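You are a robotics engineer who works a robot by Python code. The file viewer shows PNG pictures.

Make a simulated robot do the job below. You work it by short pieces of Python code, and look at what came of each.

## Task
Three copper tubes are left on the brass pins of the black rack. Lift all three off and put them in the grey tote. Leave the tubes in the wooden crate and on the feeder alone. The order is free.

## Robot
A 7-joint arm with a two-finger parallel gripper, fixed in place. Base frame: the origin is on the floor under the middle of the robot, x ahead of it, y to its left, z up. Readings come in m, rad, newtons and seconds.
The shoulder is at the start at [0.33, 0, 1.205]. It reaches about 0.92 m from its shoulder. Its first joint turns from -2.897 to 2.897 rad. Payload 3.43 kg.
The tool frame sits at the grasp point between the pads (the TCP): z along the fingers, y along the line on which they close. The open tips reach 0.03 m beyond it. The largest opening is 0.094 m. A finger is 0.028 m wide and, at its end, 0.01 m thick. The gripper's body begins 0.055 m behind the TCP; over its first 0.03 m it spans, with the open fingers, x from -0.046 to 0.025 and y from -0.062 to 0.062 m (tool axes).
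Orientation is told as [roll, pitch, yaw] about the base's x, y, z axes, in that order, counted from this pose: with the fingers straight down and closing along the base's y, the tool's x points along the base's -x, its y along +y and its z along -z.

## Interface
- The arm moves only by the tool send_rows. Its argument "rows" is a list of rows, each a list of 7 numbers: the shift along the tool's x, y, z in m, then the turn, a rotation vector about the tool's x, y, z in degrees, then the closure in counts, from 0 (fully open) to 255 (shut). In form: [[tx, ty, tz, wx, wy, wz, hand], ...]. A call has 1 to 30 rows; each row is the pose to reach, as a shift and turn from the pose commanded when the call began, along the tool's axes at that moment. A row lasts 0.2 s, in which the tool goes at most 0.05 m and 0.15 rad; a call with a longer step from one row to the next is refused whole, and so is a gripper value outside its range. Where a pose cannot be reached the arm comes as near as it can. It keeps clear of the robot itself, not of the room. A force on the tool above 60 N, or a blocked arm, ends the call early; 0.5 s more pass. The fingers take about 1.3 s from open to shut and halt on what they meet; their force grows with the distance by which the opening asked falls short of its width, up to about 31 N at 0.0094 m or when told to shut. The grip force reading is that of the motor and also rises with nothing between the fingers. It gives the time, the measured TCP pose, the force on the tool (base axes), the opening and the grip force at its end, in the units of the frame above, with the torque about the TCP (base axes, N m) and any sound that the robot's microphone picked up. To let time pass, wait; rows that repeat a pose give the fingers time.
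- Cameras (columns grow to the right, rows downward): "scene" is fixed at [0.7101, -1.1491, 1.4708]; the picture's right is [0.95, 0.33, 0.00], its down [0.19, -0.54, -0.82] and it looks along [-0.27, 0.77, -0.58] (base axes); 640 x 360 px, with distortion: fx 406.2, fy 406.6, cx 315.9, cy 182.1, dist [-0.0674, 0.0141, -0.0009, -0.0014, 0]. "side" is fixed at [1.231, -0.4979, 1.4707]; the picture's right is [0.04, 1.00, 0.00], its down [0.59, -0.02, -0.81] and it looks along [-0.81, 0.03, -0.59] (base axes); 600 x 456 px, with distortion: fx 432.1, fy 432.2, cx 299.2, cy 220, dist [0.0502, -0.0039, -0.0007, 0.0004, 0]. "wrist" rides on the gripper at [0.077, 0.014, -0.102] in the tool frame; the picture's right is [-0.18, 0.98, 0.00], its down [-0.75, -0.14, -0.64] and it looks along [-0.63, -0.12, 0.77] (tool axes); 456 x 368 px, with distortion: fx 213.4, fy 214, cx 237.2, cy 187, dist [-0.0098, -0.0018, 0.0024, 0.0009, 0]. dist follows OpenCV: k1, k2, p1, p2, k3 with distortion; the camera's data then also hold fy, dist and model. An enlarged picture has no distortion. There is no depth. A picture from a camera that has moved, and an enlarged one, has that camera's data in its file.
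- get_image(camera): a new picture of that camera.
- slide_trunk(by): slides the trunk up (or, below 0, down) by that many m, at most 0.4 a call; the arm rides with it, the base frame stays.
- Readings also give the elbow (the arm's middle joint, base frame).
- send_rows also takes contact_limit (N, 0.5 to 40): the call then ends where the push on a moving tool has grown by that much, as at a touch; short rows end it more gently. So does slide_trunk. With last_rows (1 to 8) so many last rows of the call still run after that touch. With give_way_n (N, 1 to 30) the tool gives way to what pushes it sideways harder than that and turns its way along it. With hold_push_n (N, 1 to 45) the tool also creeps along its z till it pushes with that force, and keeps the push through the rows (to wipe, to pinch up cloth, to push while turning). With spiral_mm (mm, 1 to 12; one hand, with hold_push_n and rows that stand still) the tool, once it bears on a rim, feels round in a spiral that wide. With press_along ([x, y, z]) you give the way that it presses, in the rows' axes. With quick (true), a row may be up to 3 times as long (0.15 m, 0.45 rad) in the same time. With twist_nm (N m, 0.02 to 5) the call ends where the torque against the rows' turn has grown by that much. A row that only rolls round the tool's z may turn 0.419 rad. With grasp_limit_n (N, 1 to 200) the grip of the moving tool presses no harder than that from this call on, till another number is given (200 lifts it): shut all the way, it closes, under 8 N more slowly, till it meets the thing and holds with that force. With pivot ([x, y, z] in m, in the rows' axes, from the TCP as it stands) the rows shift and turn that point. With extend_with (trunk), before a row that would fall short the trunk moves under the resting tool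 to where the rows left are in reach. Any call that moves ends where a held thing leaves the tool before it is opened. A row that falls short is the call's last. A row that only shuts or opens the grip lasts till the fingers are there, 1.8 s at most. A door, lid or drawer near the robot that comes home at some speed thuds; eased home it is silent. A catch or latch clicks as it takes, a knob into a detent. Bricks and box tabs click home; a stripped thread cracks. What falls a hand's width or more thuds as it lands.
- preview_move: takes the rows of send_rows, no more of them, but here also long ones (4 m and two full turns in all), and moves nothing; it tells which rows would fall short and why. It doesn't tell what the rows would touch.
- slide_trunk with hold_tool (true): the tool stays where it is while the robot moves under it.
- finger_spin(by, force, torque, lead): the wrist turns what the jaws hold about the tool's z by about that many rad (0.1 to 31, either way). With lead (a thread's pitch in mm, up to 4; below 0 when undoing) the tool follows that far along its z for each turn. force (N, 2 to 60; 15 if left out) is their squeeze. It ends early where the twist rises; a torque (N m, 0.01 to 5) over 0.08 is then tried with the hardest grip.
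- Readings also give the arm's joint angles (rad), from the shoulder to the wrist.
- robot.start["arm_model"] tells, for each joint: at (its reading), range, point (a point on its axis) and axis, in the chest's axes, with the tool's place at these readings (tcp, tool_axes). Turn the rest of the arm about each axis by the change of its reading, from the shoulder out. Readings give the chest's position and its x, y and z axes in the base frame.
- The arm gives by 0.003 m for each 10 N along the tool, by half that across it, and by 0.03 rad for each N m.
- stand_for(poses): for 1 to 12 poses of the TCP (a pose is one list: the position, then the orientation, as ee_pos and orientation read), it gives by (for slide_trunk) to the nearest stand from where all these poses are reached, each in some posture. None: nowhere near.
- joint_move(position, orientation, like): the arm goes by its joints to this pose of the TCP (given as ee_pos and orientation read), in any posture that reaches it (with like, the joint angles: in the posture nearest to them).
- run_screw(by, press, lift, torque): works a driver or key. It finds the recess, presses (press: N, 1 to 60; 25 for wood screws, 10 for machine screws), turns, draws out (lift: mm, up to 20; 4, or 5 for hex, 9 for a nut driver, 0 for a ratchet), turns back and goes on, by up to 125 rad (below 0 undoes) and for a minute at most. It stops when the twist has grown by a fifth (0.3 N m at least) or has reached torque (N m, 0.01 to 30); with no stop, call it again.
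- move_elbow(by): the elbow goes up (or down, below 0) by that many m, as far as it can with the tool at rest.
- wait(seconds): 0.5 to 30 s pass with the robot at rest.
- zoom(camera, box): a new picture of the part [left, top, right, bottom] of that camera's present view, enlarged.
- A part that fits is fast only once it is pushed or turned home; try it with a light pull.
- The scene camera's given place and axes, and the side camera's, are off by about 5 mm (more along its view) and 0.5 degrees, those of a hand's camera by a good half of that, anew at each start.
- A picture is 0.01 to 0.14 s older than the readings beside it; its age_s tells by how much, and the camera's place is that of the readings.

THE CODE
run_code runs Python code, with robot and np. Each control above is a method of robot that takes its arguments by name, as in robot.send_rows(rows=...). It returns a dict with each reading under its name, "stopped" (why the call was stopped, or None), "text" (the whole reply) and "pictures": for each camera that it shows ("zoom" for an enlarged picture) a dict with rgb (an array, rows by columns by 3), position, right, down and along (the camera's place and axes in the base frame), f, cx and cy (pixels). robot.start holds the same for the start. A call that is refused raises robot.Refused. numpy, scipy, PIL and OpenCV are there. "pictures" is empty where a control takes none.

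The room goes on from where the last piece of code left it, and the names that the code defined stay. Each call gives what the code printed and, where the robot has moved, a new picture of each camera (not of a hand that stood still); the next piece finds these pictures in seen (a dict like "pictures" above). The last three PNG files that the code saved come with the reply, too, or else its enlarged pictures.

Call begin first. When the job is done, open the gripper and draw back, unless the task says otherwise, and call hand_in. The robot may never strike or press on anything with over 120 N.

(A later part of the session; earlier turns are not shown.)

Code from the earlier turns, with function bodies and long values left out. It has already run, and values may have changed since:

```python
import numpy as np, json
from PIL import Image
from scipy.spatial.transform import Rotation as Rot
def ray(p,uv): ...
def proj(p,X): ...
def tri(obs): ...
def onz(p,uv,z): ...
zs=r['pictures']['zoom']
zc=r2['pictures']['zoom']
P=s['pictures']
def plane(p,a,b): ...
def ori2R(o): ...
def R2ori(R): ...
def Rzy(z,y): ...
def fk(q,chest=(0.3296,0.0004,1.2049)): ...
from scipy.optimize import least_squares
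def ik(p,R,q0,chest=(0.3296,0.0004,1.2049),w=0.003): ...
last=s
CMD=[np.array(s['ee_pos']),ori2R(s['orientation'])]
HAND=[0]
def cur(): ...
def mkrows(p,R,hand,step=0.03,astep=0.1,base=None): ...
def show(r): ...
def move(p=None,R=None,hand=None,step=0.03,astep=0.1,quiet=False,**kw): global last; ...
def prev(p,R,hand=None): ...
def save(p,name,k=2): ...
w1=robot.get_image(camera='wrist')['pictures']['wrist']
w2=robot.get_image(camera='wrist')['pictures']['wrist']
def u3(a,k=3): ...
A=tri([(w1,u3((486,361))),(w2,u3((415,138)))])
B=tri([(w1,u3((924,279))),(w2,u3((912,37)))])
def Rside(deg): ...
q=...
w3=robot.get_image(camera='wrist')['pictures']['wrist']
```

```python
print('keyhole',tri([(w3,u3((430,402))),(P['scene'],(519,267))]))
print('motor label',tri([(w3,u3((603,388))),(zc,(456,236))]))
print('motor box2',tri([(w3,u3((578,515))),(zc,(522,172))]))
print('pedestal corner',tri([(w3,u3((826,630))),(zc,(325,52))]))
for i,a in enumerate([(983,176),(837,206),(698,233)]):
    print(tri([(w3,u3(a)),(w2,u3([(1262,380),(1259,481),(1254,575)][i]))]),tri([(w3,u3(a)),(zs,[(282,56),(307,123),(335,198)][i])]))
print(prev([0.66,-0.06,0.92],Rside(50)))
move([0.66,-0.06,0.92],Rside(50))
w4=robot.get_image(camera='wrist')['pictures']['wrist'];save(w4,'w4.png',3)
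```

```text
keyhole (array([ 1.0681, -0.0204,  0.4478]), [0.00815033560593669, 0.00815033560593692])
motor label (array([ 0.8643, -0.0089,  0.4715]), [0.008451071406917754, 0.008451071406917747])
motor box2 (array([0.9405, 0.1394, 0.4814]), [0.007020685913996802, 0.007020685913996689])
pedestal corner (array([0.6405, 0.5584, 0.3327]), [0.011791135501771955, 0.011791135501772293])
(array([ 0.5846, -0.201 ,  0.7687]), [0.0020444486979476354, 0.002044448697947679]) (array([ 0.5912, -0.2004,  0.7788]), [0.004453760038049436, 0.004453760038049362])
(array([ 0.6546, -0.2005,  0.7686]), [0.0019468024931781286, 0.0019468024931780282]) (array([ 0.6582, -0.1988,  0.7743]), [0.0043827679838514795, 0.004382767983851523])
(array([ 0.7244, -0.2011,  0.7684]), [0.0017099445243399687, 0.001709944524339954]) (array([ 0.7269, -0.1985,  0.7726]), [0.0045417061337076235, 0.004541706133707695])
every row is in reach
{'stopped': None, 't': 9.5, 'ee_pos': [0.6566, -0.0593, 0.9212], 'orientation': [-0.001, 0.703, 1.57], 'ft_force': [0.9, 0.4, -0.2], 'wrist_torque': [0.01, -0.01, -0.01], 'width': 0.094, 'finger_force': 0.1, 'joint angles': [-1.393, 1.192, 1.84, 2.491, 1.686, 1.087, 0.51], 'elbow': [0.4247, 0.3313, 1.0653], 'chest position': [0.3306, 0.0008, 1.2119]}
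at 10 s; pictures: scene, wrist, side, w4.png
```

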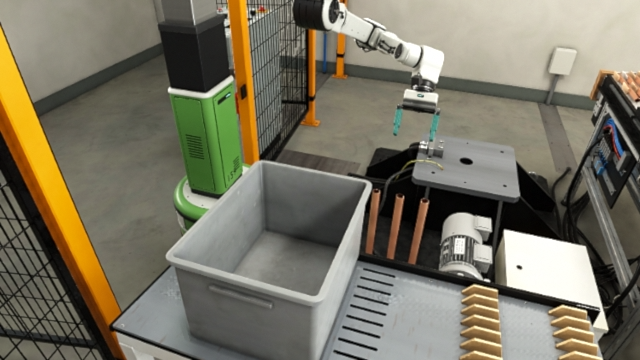

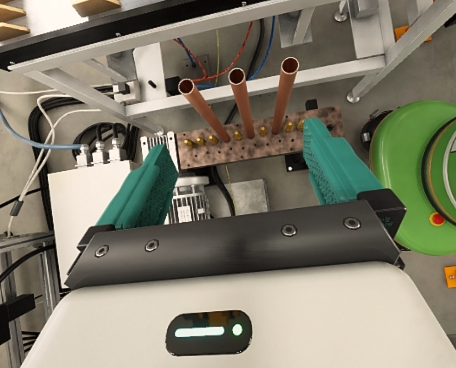

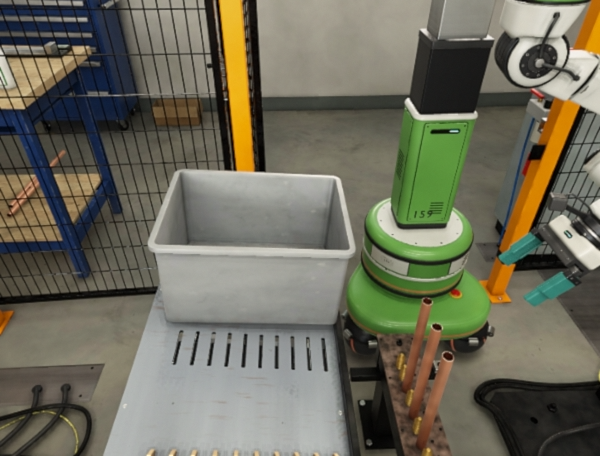

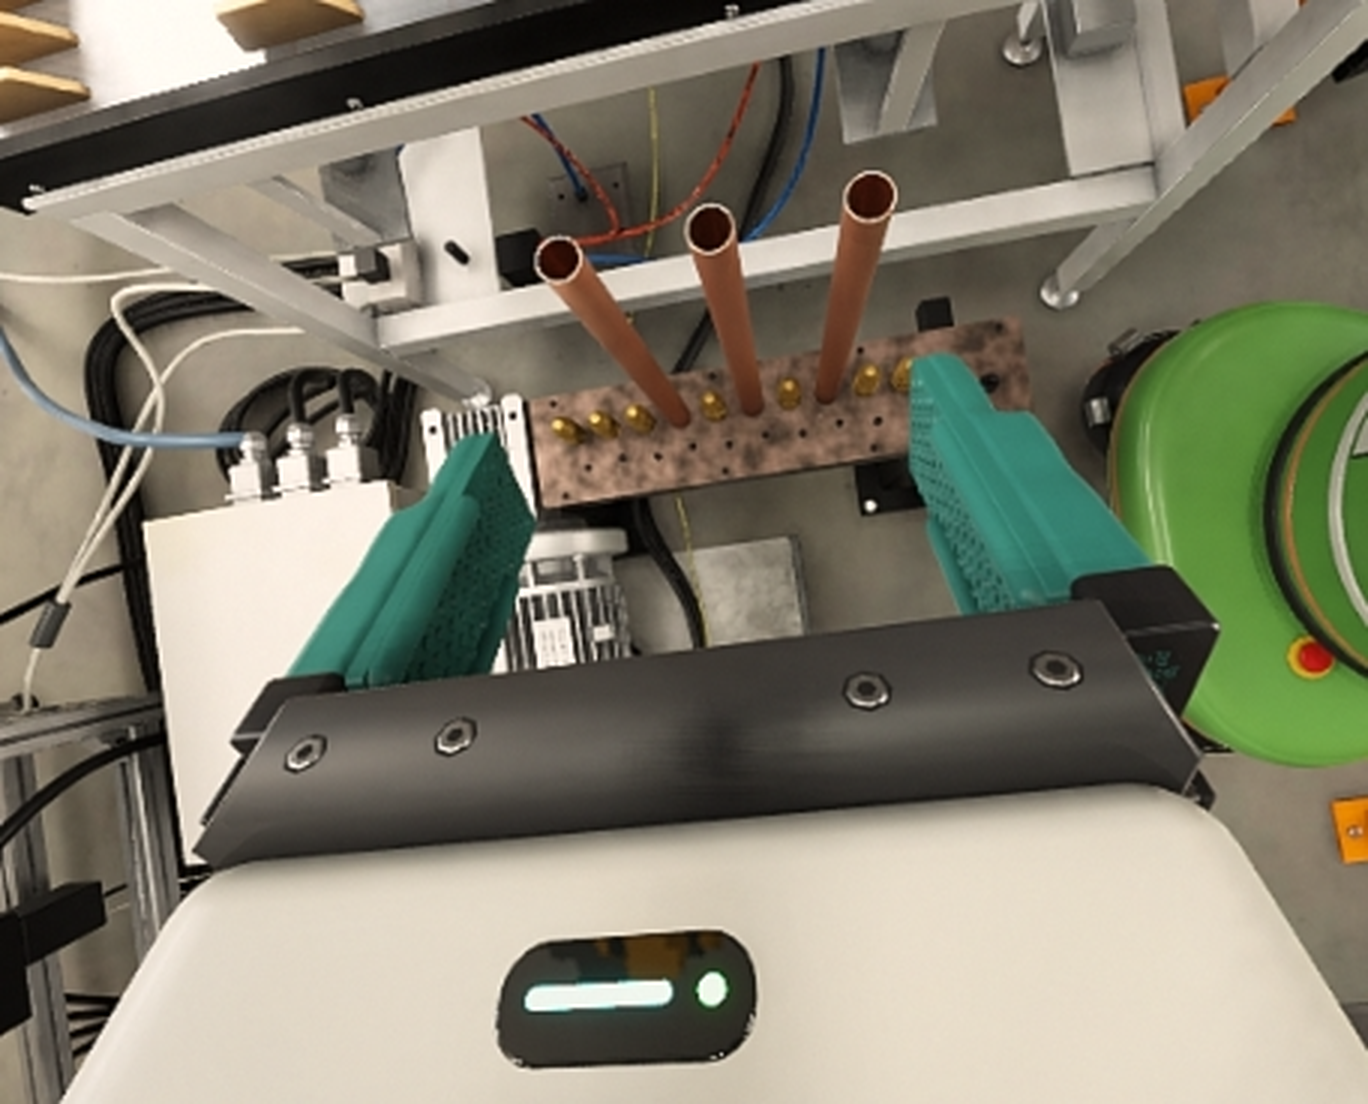

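```python
OBS=[] # (camkind, pic, pointname, uv, sigma)
def add(kind,p,name,uv,sg=0.5): OBS.append((kind,p,name,np.array(uv,float),sg))
for i in range(3):
    n='t%d'%i
    add('side',zs,n,[(282,56),(307,123),(335,198)][i],1.0);add('scene',zc,n,[(223,86),(289,99),(356,112)][i],1.0)
    add('wrist',w1,n,u3([(1229,586),(1224,666),(1223,742)][i]));add('wrist',w2,n,u3([(1262,380),(1259,481),(1254,575)][i]))
    add('wrist',w3,n,u3([(983,176),(837,206),(698,233)][i]));add('wrist',w4,n,u3([(870,196),(711,228),(560,259)][i]))
add('wrist',w1,'fA',u3((486,361)),1);add('wrist',w2,'fA',u3((415,138)),1)
add('wrist',w1,'fB',u3((924,279)),1);add('wrist',w2,'fB',u3((912,37)),1);add('scene',P['scene'],'fB',(266,230.5),1)
add('wrist',w3,'h1',u3((562,132)));add('wrist',w4,'h1',u3((553,403)))
add('wrist',w3,'h2',u3((592,240)));add('wrist',w4,'h2',u3((567,495)))
add('wrist',w3,'h3',u3((738,91)));add('wrist',w4,'h3',u3((713,376)));add('side',zs,'h3',(215,387),1)
add('wrist',w3,'h4',u3((756,177)));add('wrist',w4,'h4',u3((730,443)));add('side',zs,'h4',(292,414),2000)
add('wrist',w3,'h5',u3((902,56)));add('wrist',w4,'h5',u3((866,351)));add('side',zs,'h5',(184,254),1)
add('wrist',w3,'red',u3((1224,320)),1);add('wrist',w4,'red',u3((1313,657)),1);add('side',zs,'red',(355,34),2);add('wrist',w1,'red',u3((1243,75)),1.5)
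add('wrist',w3,'key',u3((430,402)));add('scene',P['scene'],'key',(519.3,267))
add('wrist',w3,'lab',u3((603,388)),1);add('scene',zc,'lab',(456,236),2)
def corr(kind,p,c):
    Rc=np.column_stack([p['right'],p['down'],p['along']]);q=dict(p)
    Rn=Rc@Rot.from_rotvec(c[:3]).as_matrix()
    q['position']=p['position']+Rc@c[3:];q['right'],q['down'],q['along']=Rn.T
    return q
def BA():
    names=sorted({o[2] for o in OBS});kinds=['wrist','side','scene']
    X0=np.array([tri([(o[1],o[3]) for o in OBS if o[2]==n and o[4]<100])[0] for n in names])
    def f(x):
        C=x[:18].reshape(3,6);X=x[18:].reshape(-1,3);res=[]
        for k,p,n,uv,sg in OBS:
            res+=list((proj(corr(k,p,C[kinds.index(k)]),X[names.index(n)])-uv)/sg)
        pr=np.array([[0.005]*3+[0.003]*3,[0.009]*3+[0.005,0.005,0.008],[0.009]*3+[0.005,0.005,0.008]])
        return np.r_[res,(C/pr).ravel()]
    sol=least_squares(f,np.r_[np.zeros(18),X0.ravel()],loss='soft_l1',f_scale=2,x_scale=0.01)
    C=dict(zip(kinds,sol.x[:18].reshape(3,6)));X=dict(zip(names,sol.x[18:].reshape(-1,3)))
    rr=f(sol.x)[:-18].reshape(-1,2)
    print('rms',np.sqrt((rr**2).mean()),[(o[0],o[2],r_.round(1)) for o,r_ in zip(OBS,rr) if np.abs(r_).max()>2])
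    return C,X
CC,XX=BA()
print(CC)
for k,v in XX.items():print(k,v)
```

```text
rms 0.4837235966954611 []
{'wrist': array([-0.0033,  0.0007, -0.0043,  0.0024,  0.0018,  0.0005]), 'side': array([-0.0013, -0.0034, -0.0037, -0.0021,  0.0018,  0.0066]), 'scene': array([-0.0026,  0.0118,  0.0053,  0.0033,  0.0005, -0.0046])}
fA [ 0.3207 -0.7568  0.7415]
fB [ 0.318  -0.3969  0.713 ]
h1 [ 0.846  -0.231   0.4499]
h2 [ 0.8457 -0.1408  0.4467]
h3 [ 0.6887 -0.2325  0.441 ]
h4 [ 0.6816 -0.1656  0.4467]
h5 [ 0.5466 -0.2319  0.4375]
key [1.0957 0.0027 0.4141]
lab [0.8812 0.0103 0.4455]
red [0.0885 0.1324 0.2745]
t0 [ 0.5853 -0.1995  0.7701]
t1 [ 0.6548 -0.199   0.7696]
t2 [ 0.7244 -0.1989  0.7695]
at 10 s; pictures: none, as the robot has not moved
```

```python
print(prev([0.60,-0.07,0.76],Rside(0)))
move([0.60,-0.07,0.76],Rside(0),hand=100)
last=robot.slide_trunk(by=-0.08);show(last)
CMD[0],CMD[1]=cur()
print(prev([0.585,-0.10,0.61],Rside(0)))
w5=robot.get_image(camera='wrist')['pictures']['wrist'];save(w5,'w5.png',3)
```

```text
every row is in reach
{'stopped': None, 't': 11.8, 'ee_pos': [0.5992, -0.0686, 0.7592], 'orientation': [1.261, 1.565, 2.835], 'ft_force': [-0.1, 0.3, -0.6], 'wrist_torque': [0.0, -0.02, 0.0], 'width': 0.0567, 'finger_force': 0.0, 'joint angles': [-1.841, 0.686, 2.155, 1.789, 0.948, 1.246, 1.749], 'elbow': [0.303, 0.2168, 0.9113], 'chest position': [0.3304, 0.0009, 1.2114]}
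{'stopped': None, 't': 13.3, 'ee_pos': [0.6008, -0.0689, 0.68], 'orientation': [0.755, 1.564, 2.328], 'ft_force': [-0.7, -0.1, -0.7], 'wrist_torque': [0.03, 0.01, -0.02], 'width': 0.0567, 'finger_force': 0.0, 'joint angles': [-1.845, 0.681, 2.15, 1.791, 0.958, 1.251, 1.742], 'elbow': [0.3025, 0.2194, 0.8306], 'chest position': [0.3302, 0.0007, 1.1319]}
every row is in reach
at 13 s; pictures: scene, wrist, side, w5.png
```

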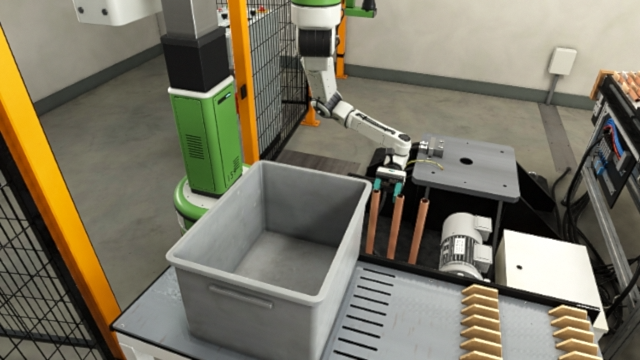

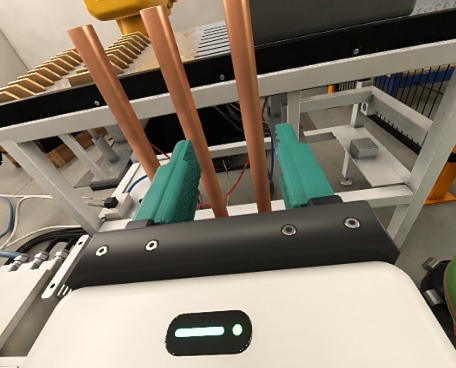

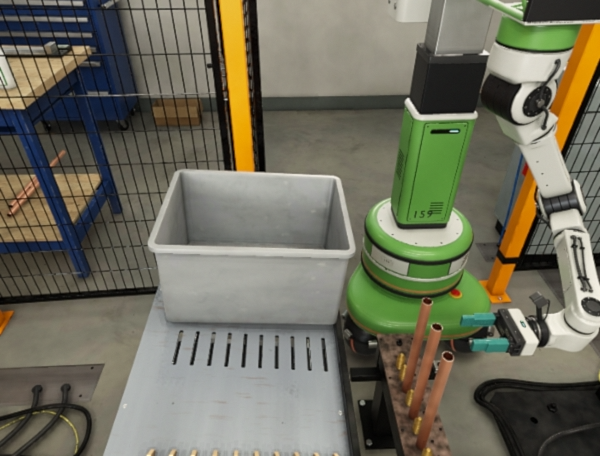

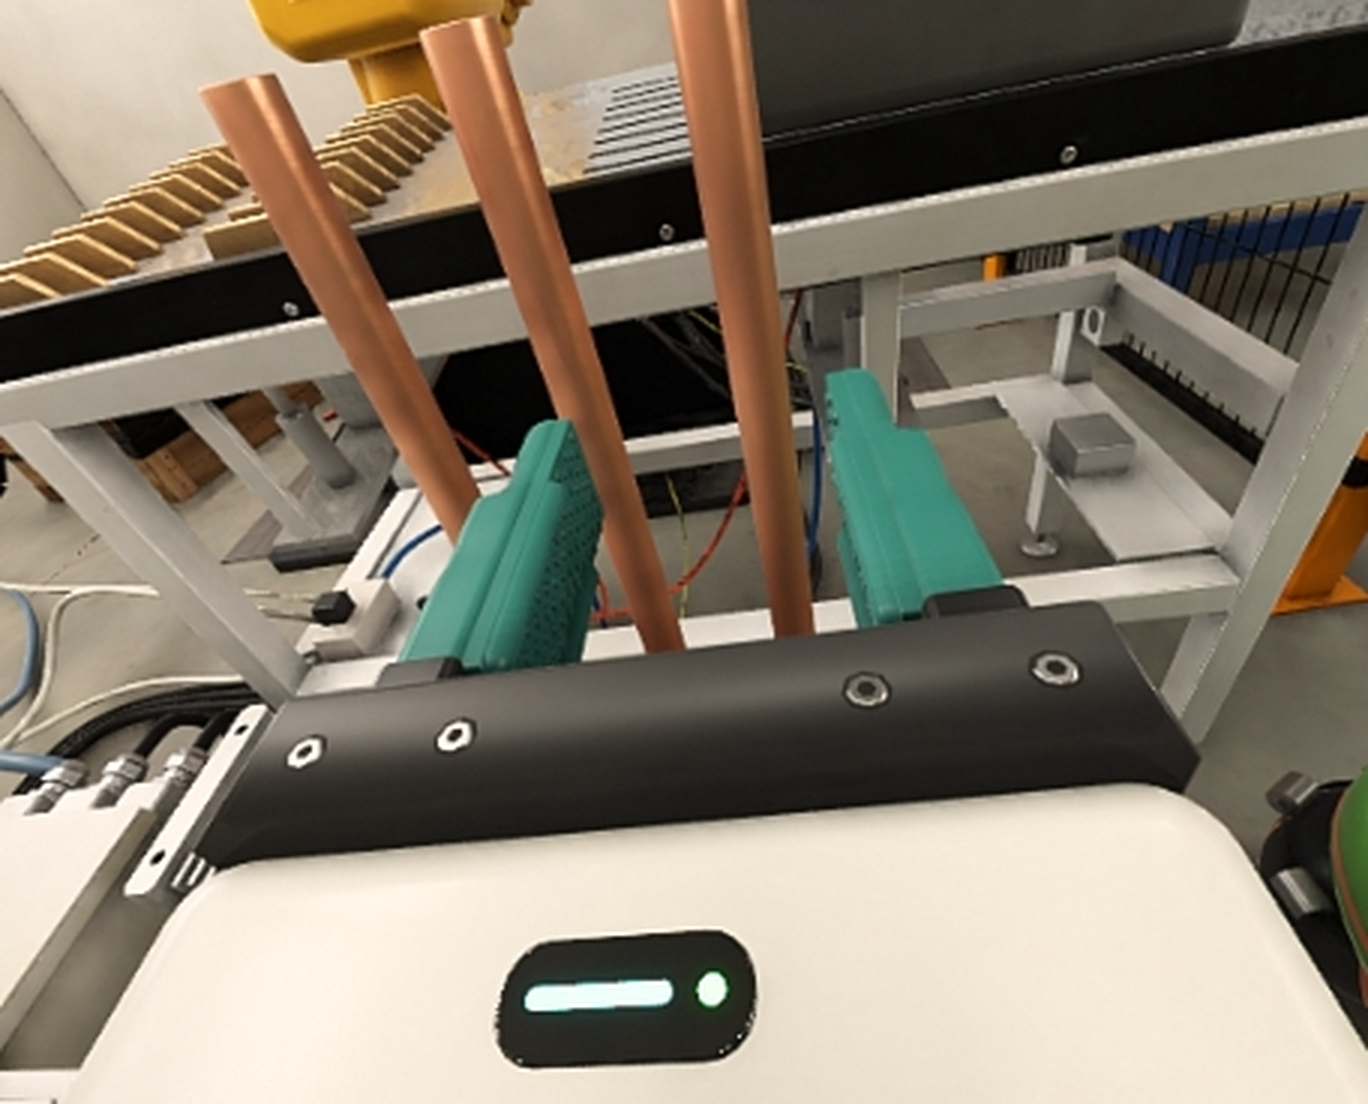

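```python
from PIL import ImageDraw
def overlay(p,kind,segs,name,k=3):
    q=corr(kind,p,CC[kind]);im=Image.fromarray(p['rgb']);im=im.resize((im.width*k,im.height*k),Image.LANCZOS);d=ImageDraw.Draw(im)
    for a,b in segs:
        pts=[tuple((proj(q,np.array(a)*(1-t)+np.array(b)*t)+0.5)*k-0.5) for t in np.linspace(0,1,12)]
        d.line(pts,fill=(0,255,255),width=1)
    im.save(name)
TX=[0.5853,0.6548,0.7244];TY=-0.199
move([TX[0],-0.135,0.608],Rside(0),hand=115)
w6=robot.get_image(camera='wrist')['pictures']['wrist']
segs=[((x,TY,0.442),(x,TY,0.77)) for x in TX]
overlay(w6,'wrist',segs,'w6.png')
overlay(w5,'wrist',segs,'w5.png')
```

```text
{'stopped': None, 't': 14.6, 'ee_pos': [0.5817, -0.1368, 0.6081], 'orientation': [-2.042, 1.563, -0.47], 'ft_force': [-0.8, 1.0, 0.8], 'wrist_torque': [-0.01, 0.0, 0.03], 'width': 0.0519, 'finger_force': 0.0, 'joint angles': [-1.808, 0.539, 2.271, 1.6, 1.012, 1.189, 1.915], 'elbow': [0.3181, 0.173, 0.7986], 'chest position': [0.3302, 0.0007, 1.1319]}
at 15 s; pictures: scene, wrist, side, w6.png, w5.png
```

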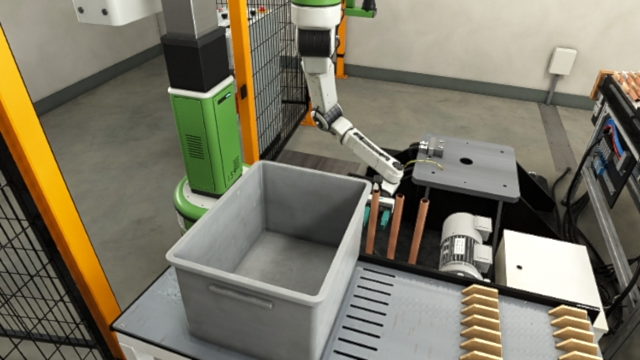

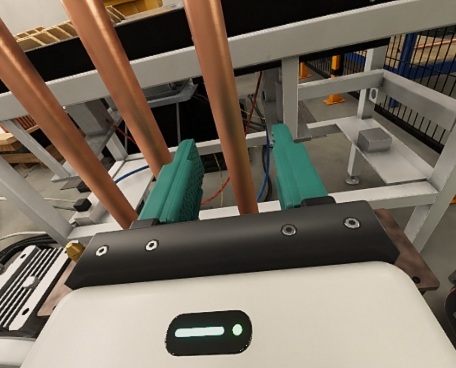

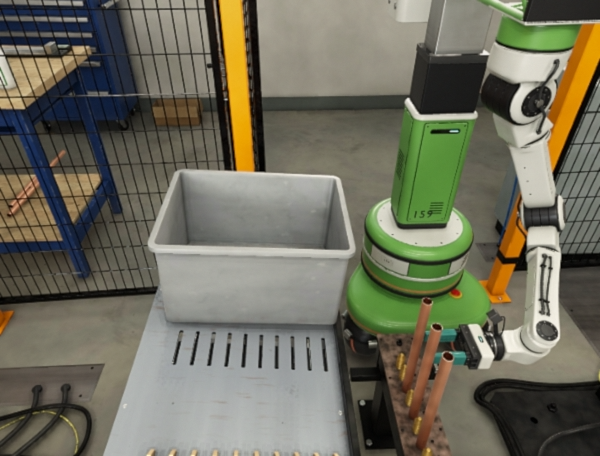

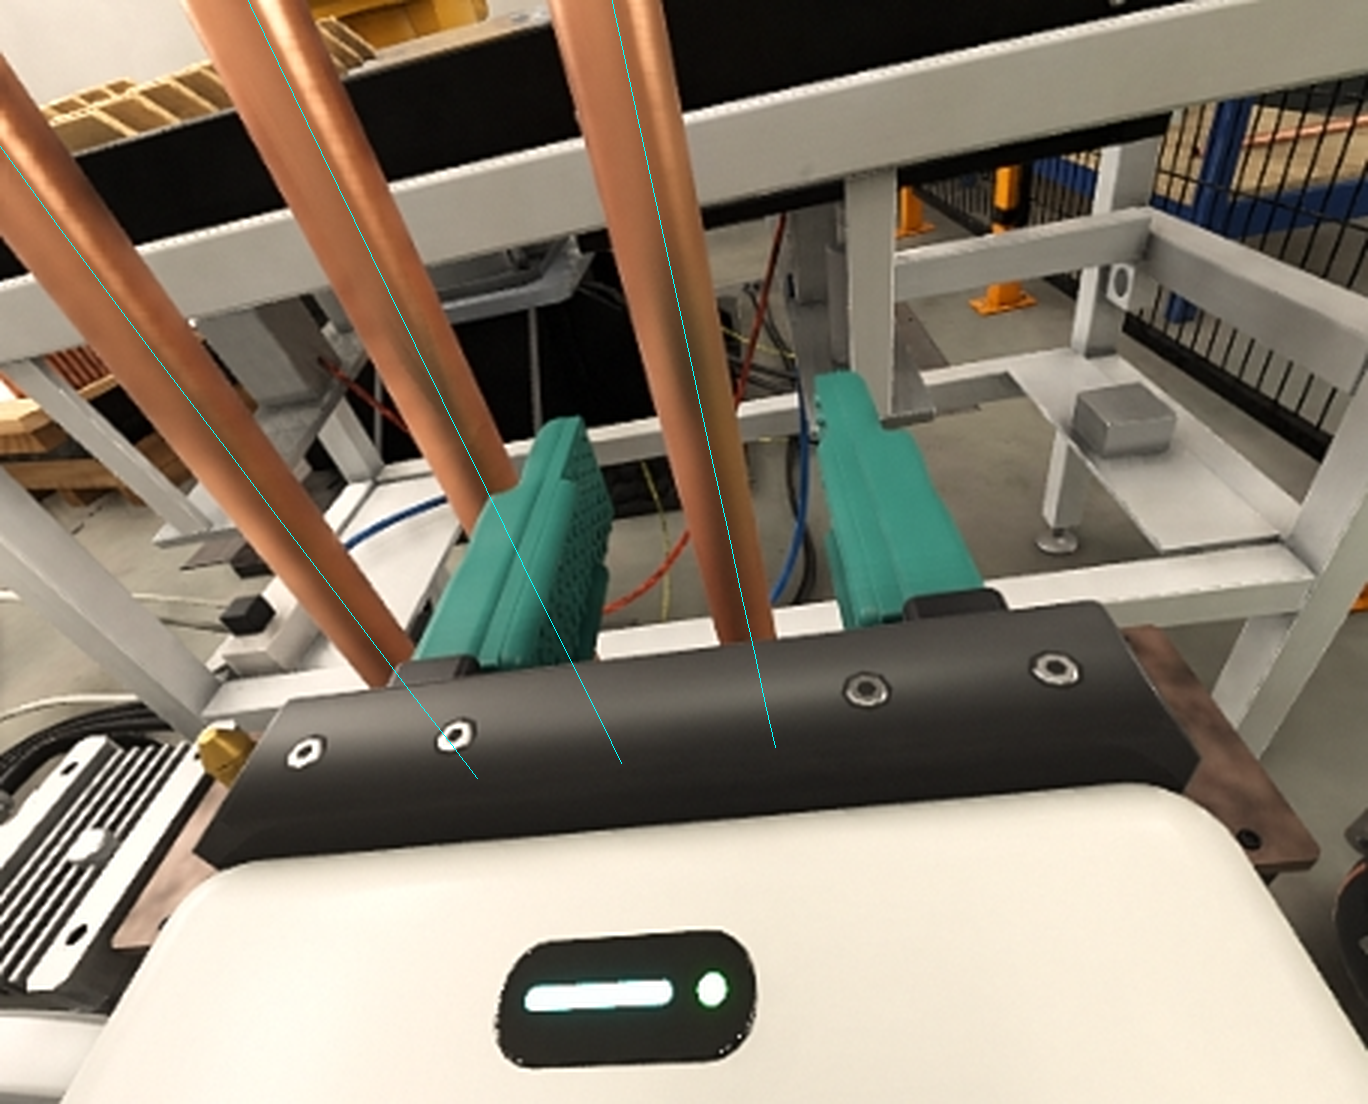

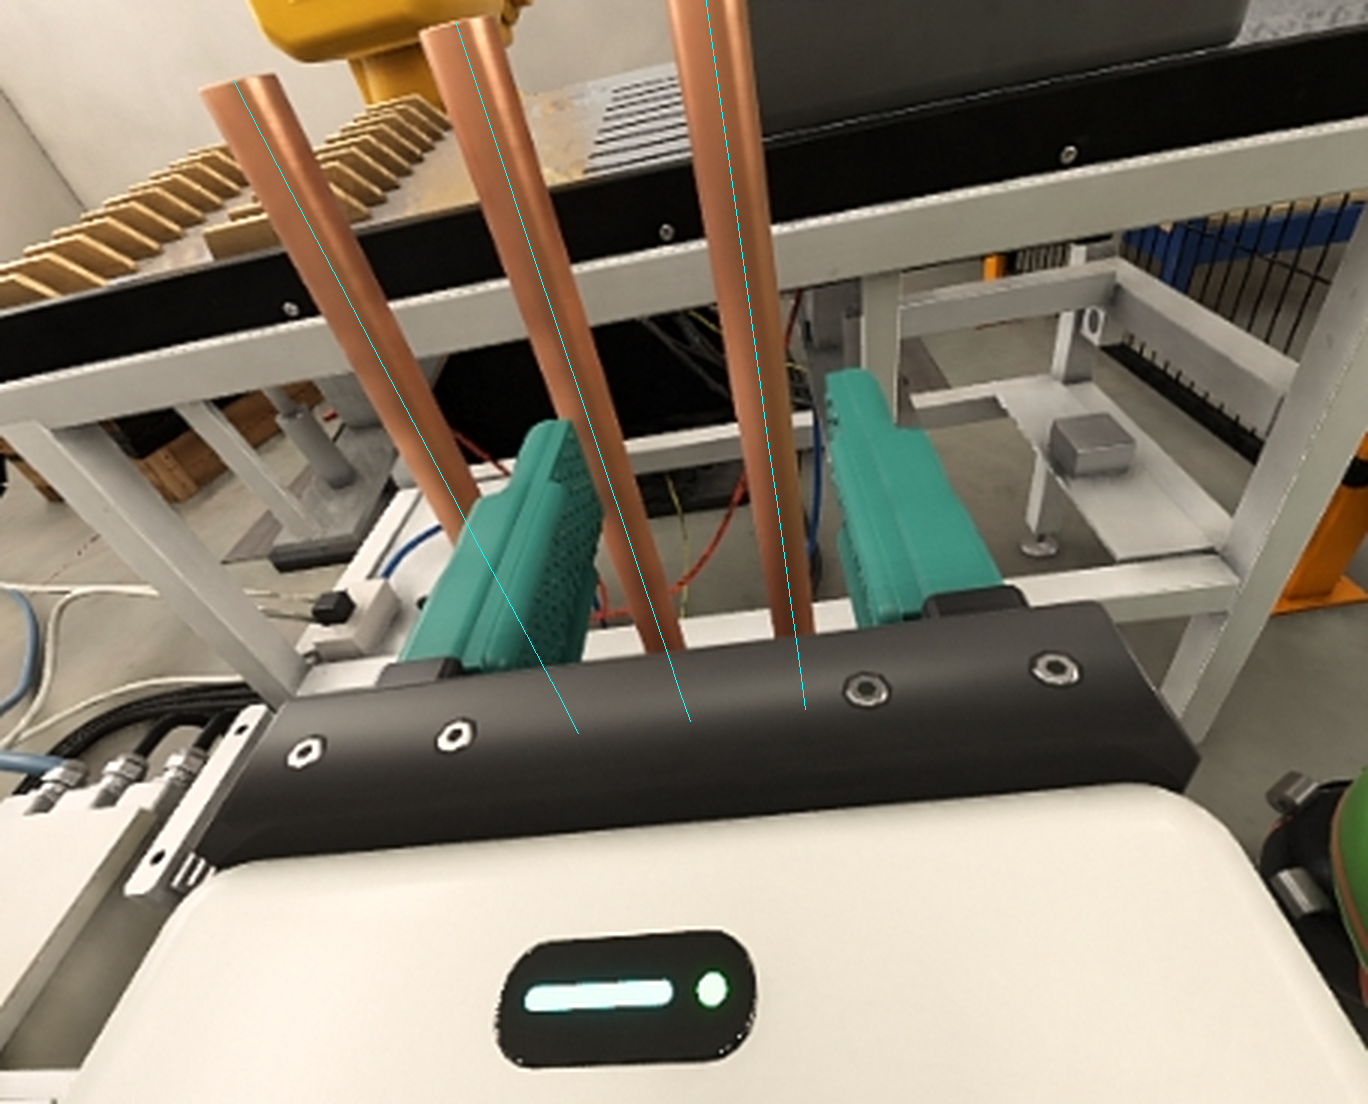

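```python
def fine(p,R,**kw):
    CMD[0],CMD[1]=cur()
    return move(p,R,**kw)
fine([TX[0]+0.0005,-0.150,0.606],Rside(0),step=0.01)
fine([TX[0]+0.0005,-0.191,0.606],Rside(0),step=0.01,contact_limit=6)
print(cur()[1])
z=robot.zoom(camera='side',box=[380,280,520,420]);Image.fromarray(z['pictures']['zoom']['rgb']).save('z1.png')
w7=robot.get_image(camera='wrist')['pictures']['wrist'];overlay(w7,'wrist',segs,'w7.png',2)
```

```text
{'stopped': None, 't': 15.4, 'ee_pos': [0.5891, -0.1494, 0.6068], 'orientation': [2.491, 1.565, -2.222], 'ft_force': [-0.2, -0.9, 1.1], 'wrist_torque': [0.06, 0.04, -0.03], 'width': 0.0519, 'finger_force': 0.1, 'joint angles': [-1.796, 0.506, 2.258, 1.585, 1.037, 1.187, 1.894], 'elbow': [0.325, 0.1611, 0.7973], 'chest position': [0.3303, 0.0007, 1.1322]}
{'stopped': None, 't': 17.6, 'ee_pos': [0.5845, -0.1901, 0.6048], 'orientation': [-0.368, 1.563, 1.205], 'ft_force': [-0.7, 0.3, -0.2], 'wrist_torque': [0.0, 0.01, 0.02], 'width': 0.0519, 'finger_force': 0.1, 'joint angles': [-1.784, 0.471, 2.316, 1.614, 1.082, 1.096, 1.874], 'elbow': [0.3239, 0.1515, 0.7916], 'chest position': [0.3302, 0.0007, 1.1321]}
[[-0.0028 -1.      0.0022]
 [-0.0073 -0.0022 -1.    ]
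 [ 1.     -0.0028 -0.0073]]
at 18 s; pictures: scene, wrist, side, z1.png, w7.png
```

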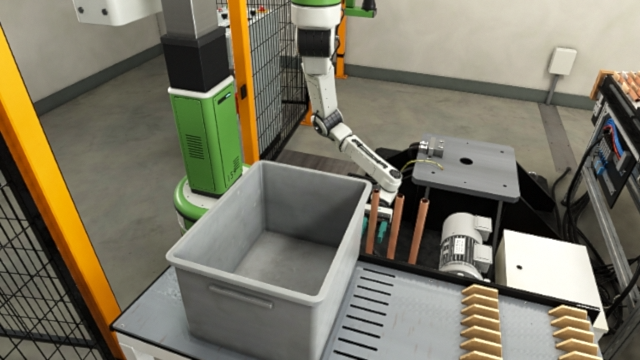

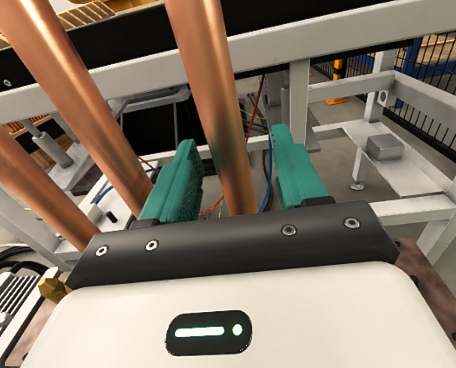

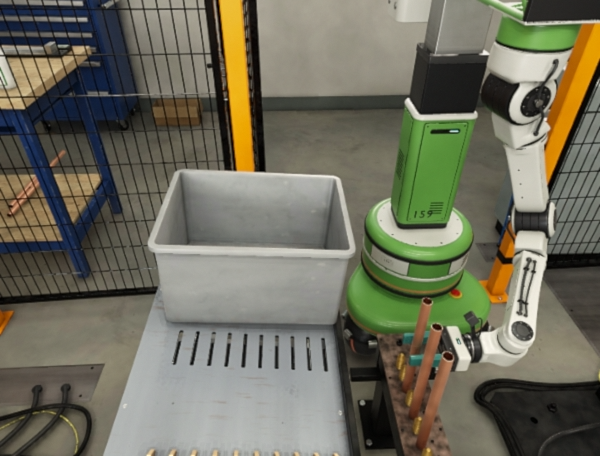

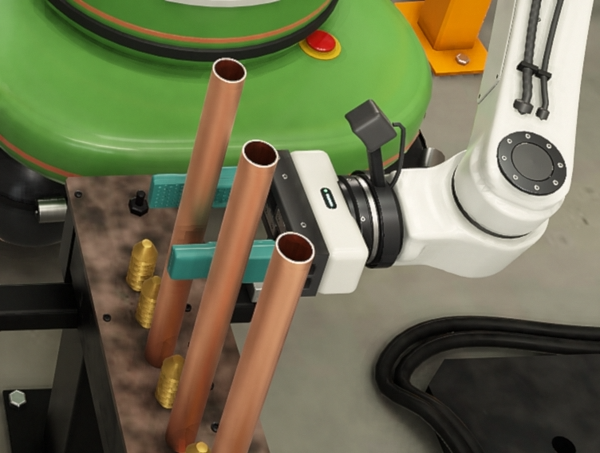

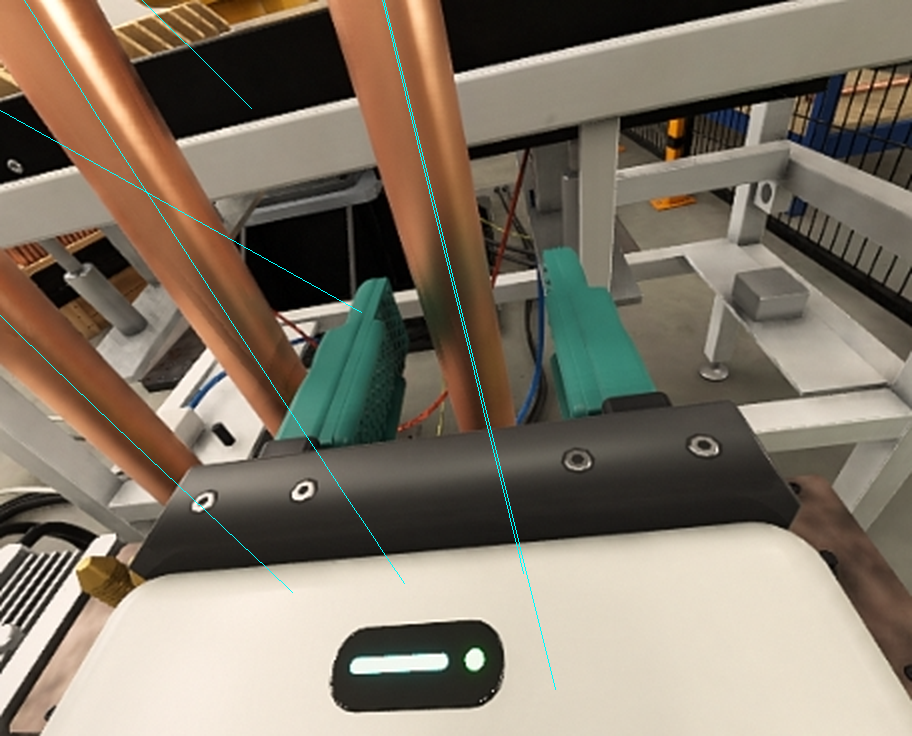

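```python
def grip(h,n=2,**kw):
    global last
    last=robot.send_rows(rows=[[0,0,0,0,0,0,int(h)]]*n,**kw);HAND[0]=h;show(last);return last
grip(180)
grip(255,4)
```

```text
{'stopped': None, 't': 18.8, 'ee_pos': [0.5845, -0.1901, 0.6045], 'orientation': [-0.348, 1.566, 1.225], 'ft_force': [0.9, 0.2, 0.3], 'wrist_torque': [0.0, -0.02, 0.07], 'width': 0.0281, 'finger_force': 0.1, 'joint angles': [-1.784, 0.469, 2.316, 1.614, 1.082, 1.096, 1.876], 'elbow': [0.3239, 0.1515, 0.7916], 'chest position': [0.3302, 0.0007, 1.1321]}
{'stopped': None, 't': 20.2, 'ee_pos': [0.5846, -0.1894, 0.604], 'orientation': [-0.507, 1.565, 1.062], 'ft_force': [1.1, -0.4, -0.3], 'wrist_torque': [0.01, -0.07, 0.01], 'width': 0.0216, 'finger_force': 30.7, 'joint angles': [-1.784, 0.469, 2.314, 1.613, 1.082, 1.098, 1.878], 'elbow': [0.3239, 0.1515, 0.7916], 'chest position': [0.3303, 0.0007, 1.1321]}
at 20 s; pictures: scene, wrist, side
```

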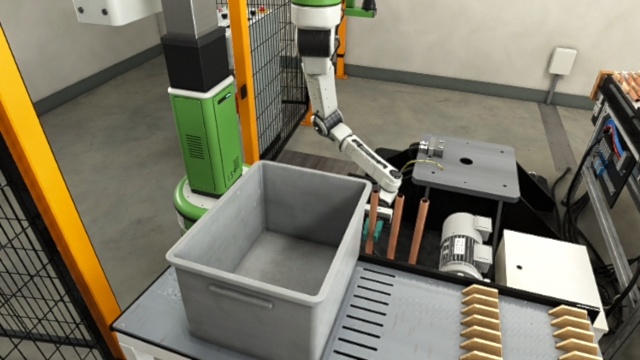

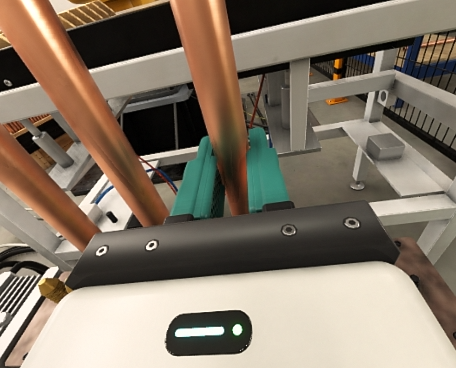

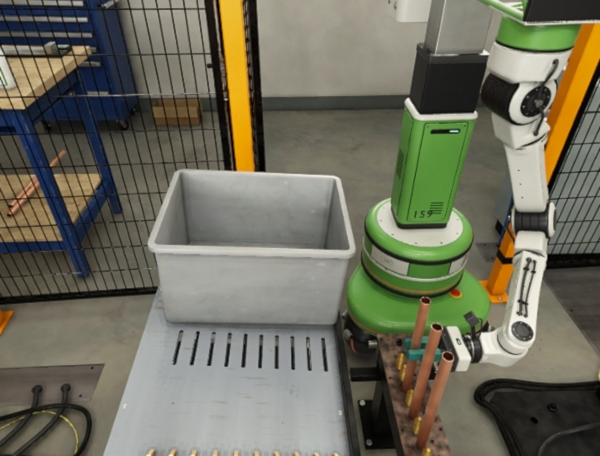

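```python
def trunk(by,**kw):
    global last
    last=robot.slide_trunk(by=by,**kw);show(last);CMD[0],CMD[1]=cur();return last
r=trunk(0.03,contact_limit=12)
if not r['stopped']: r=trunk(0.07,contact_limit=12)
print(r['text'])
z=robot.zoom(camera='side',box=[370,250,520,420]);Image.fromarray(z['pictures']['zoom']['rgb']).save('z1.png')
```

```text
{'stopped': None, 't': 22.8, 'ee_pos': [0.5839, -0.1901, 0.635], 'orientation': [-0.399, 1.561, 1.17], 'ft_force': [0.9, 0.5, -2.1], 'wrist_torque': [0.06, -0.04, -0.02], 'width': 0.0216, 'finger_force': 30.7, 'joint angles': [-1.787, 0.475, 2.32, 1.628, 1.084, 1.091, 1.868], 'elbow': [0.324, 0.1515, 0.819], 'chest position': [0.3303, 0.0004, 1.1605]}
{'stopped': None, 't': 27.9, 'ee_pos': [0.5857, -0.1909, 0.7052], 'orientation': [-0.31, 1.563, 1.262], 'ft_force': [-0.5, -0.5, -1.9], 'wrist_torque': [0.01, -0.01, 0.0], 'width': 0.0216, 'finger_force': 30.5, 'joint angles': [-1.784, 0.473, 2.316, 1.621, 1.084, 1.093, 1.871], 'elbow': [0.3258, 0.1513, 0.889], 'chest position': [0.3302, 0.0003, 1.2301]}
t: 27.9
ee_pos: [0.5857, -0.1909, 0.7052]
orientation: [-0.31, 1.563, 1.262]
ft_force: [-0.5, -0.5, -1.9]
wrist_torque: [0.01, -0.01, 0.0]
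width: 0.0216
finger_force: 30.5
joint angles: [-1.784, 0.473, 2.316, 1.621, 1.084, 1.093, 1.871]
elbow: [0.3258, 0.1513, 0.889]
trunk travel left (down, up): [-0.427, 0.183]
chest position: [0.3302, 0.0003, 1.2301]
chest axes: [[1.0, 0.0, -0.0002], [0.0, 1.0, 0.0], [0.0002, 0.0, 1.0]]
at 28 s; pictures: scene, wrist, side, z1.png
```

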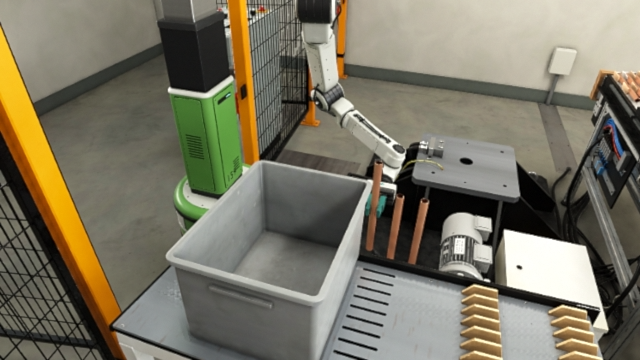

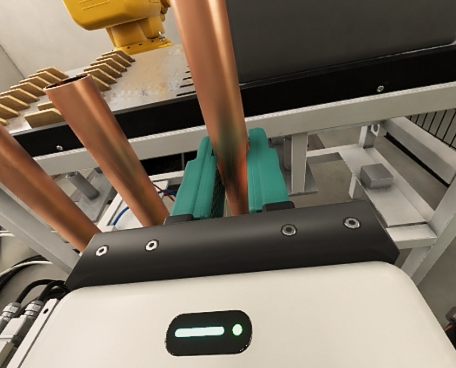

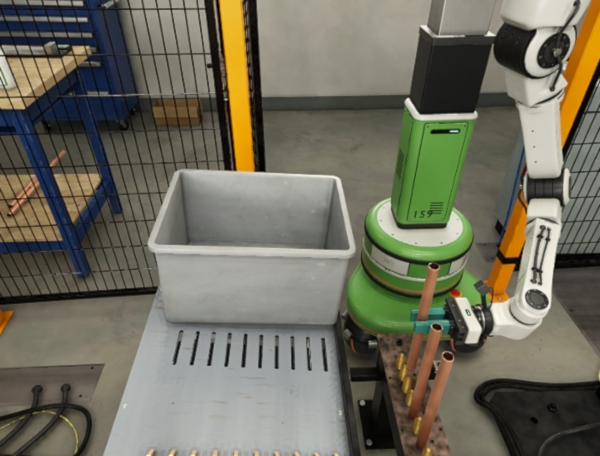

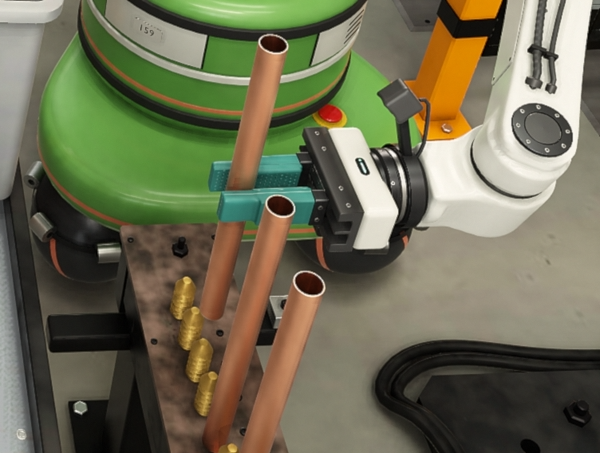

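```python
def prevseq(wps,hand=None):
    p0,Rc=CMD;rows=[];h=HAND[0] if hand is None else hand
    for p,R in wps:
        rows.append([*map(float,Rc.T@(np.array(p)-p0)),*map(float,np.degrees(Rot.from_matrix(Rc.T@R).as_rotvec())),int(h)])
    return robot.preview_move(rows=rows)['text']
trunk(0.05)
p=CMD[0].copy()
wps=[([p[0],p[1],0.97],Rside(0)),([0.70,-0.28,1.04],Rside(45)),([0.60,-0.50,1.07],Rside(85.4))]
t=prevseq(wps);print(t)
if t.startswith('every'):
    for p_,R_ in wps:
        r=move(p_,R_,step=0.025,astep=0.07)
        if r['stopped']:break
```

```text
{'stopped': None, 't': 29.1, 'ee_pos': [0.5842, -0.1896, 0.7551], 'orientation': [-0.321, 1.562, 1.252], 'ft_force': [-0.8, -0.2, -2.1], 'wrist_torque': [0.03, 0.01, -0.02], 'width': 0.0216, 'finger_force': 31.0, 'joint angles': [-1.787, 0.473, 2.318, 1.623, 1.086, 1.094, 1.869], 'elbow': [0.3262, 0.1486, 0.9384], 'chest position': [0.3305, 0.0005, 1.2807]}
every row is in reach
{'stopped': None, 't': 31.3, 'ee_pos': [0.585, -0.1885, 0.9699], 'orientation': [2.945, 1.566, -1.775], 'ft_force': [-0.3, -0.5, -1.5], 'wrist_torque': [-0.01, -0.01, -0.03], 'width': 0.0216, 'finger_force': 30.7, 'joint angles': [-1.74, 0.731, 2.236, 2.335, 1.204, 0.819, 1.272], 'elbow': [0.3208, 0.2282, 0.9908], 'chest position': [0.3304, 0.0004, 1.2825]}
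{'stopped': None, 't': 34.2, 'ee_pos': [0.7011, -0.28, 1.0402], 'orientation': [0.002, 0.789, 1.574], 'ft_force': [-0.3, 1.7, -2.1], 'wrist_torque': [0.0, 0.02, -0.04], 'width': 0.0216, 'finger_force': 30.9, 'joint angles': [-0.707, 0.981, 1.567, 2.325, 1.988, 1.175, 0.044], 'elbow': [0.5907, 0.1707, 1.0746], 'chest position': [0.3296, 0.0006, 1.2823]}
{'stopped': None, 't': 36.8, 'ee_pos': [0.6002, -0.5007, 1.0724], 'orientation': [0.001, 0.086, 1.565], 'ft_force': [0.3, -0.5, -1.2], 'wrist_torque': [0.02, 0.0, 0.05], 'width': 0.0216, 'finger_force': 30.9, 'joint angles': [0.316, 1.401, 1.435, 1.778, 1.752, 1.662, -0.49], 'elbow': [0.6655, -0.1482, 1.2234], 'chest position': [0.3302, -0.0009, 1.2825]}
at 37 s; pictures: scene, wrist, side
```

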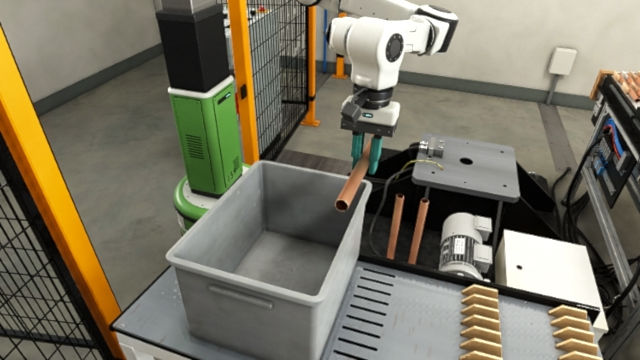

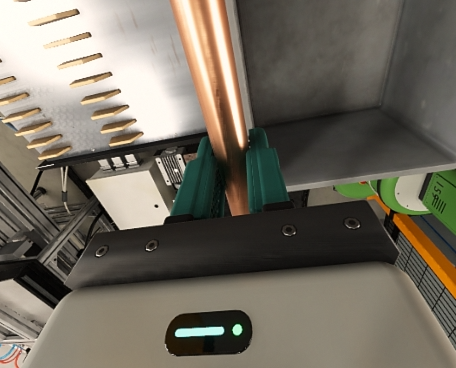

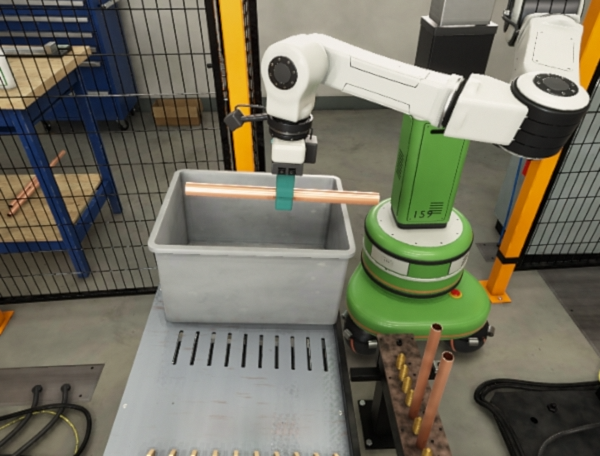

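```python
za=robot.zoom(camera='side',box=[140,120,400,300])['pictures']['zoom'];save(za,'za.png',2)
w8=robot.get_image(camera='wrist')['pictures']['wrist'];save(w8,'w8.png',3)
print(za['rgb'].shape)
```

```text
(453, 600, 3)
at 37 s; pictures: za.png, w8.png
```

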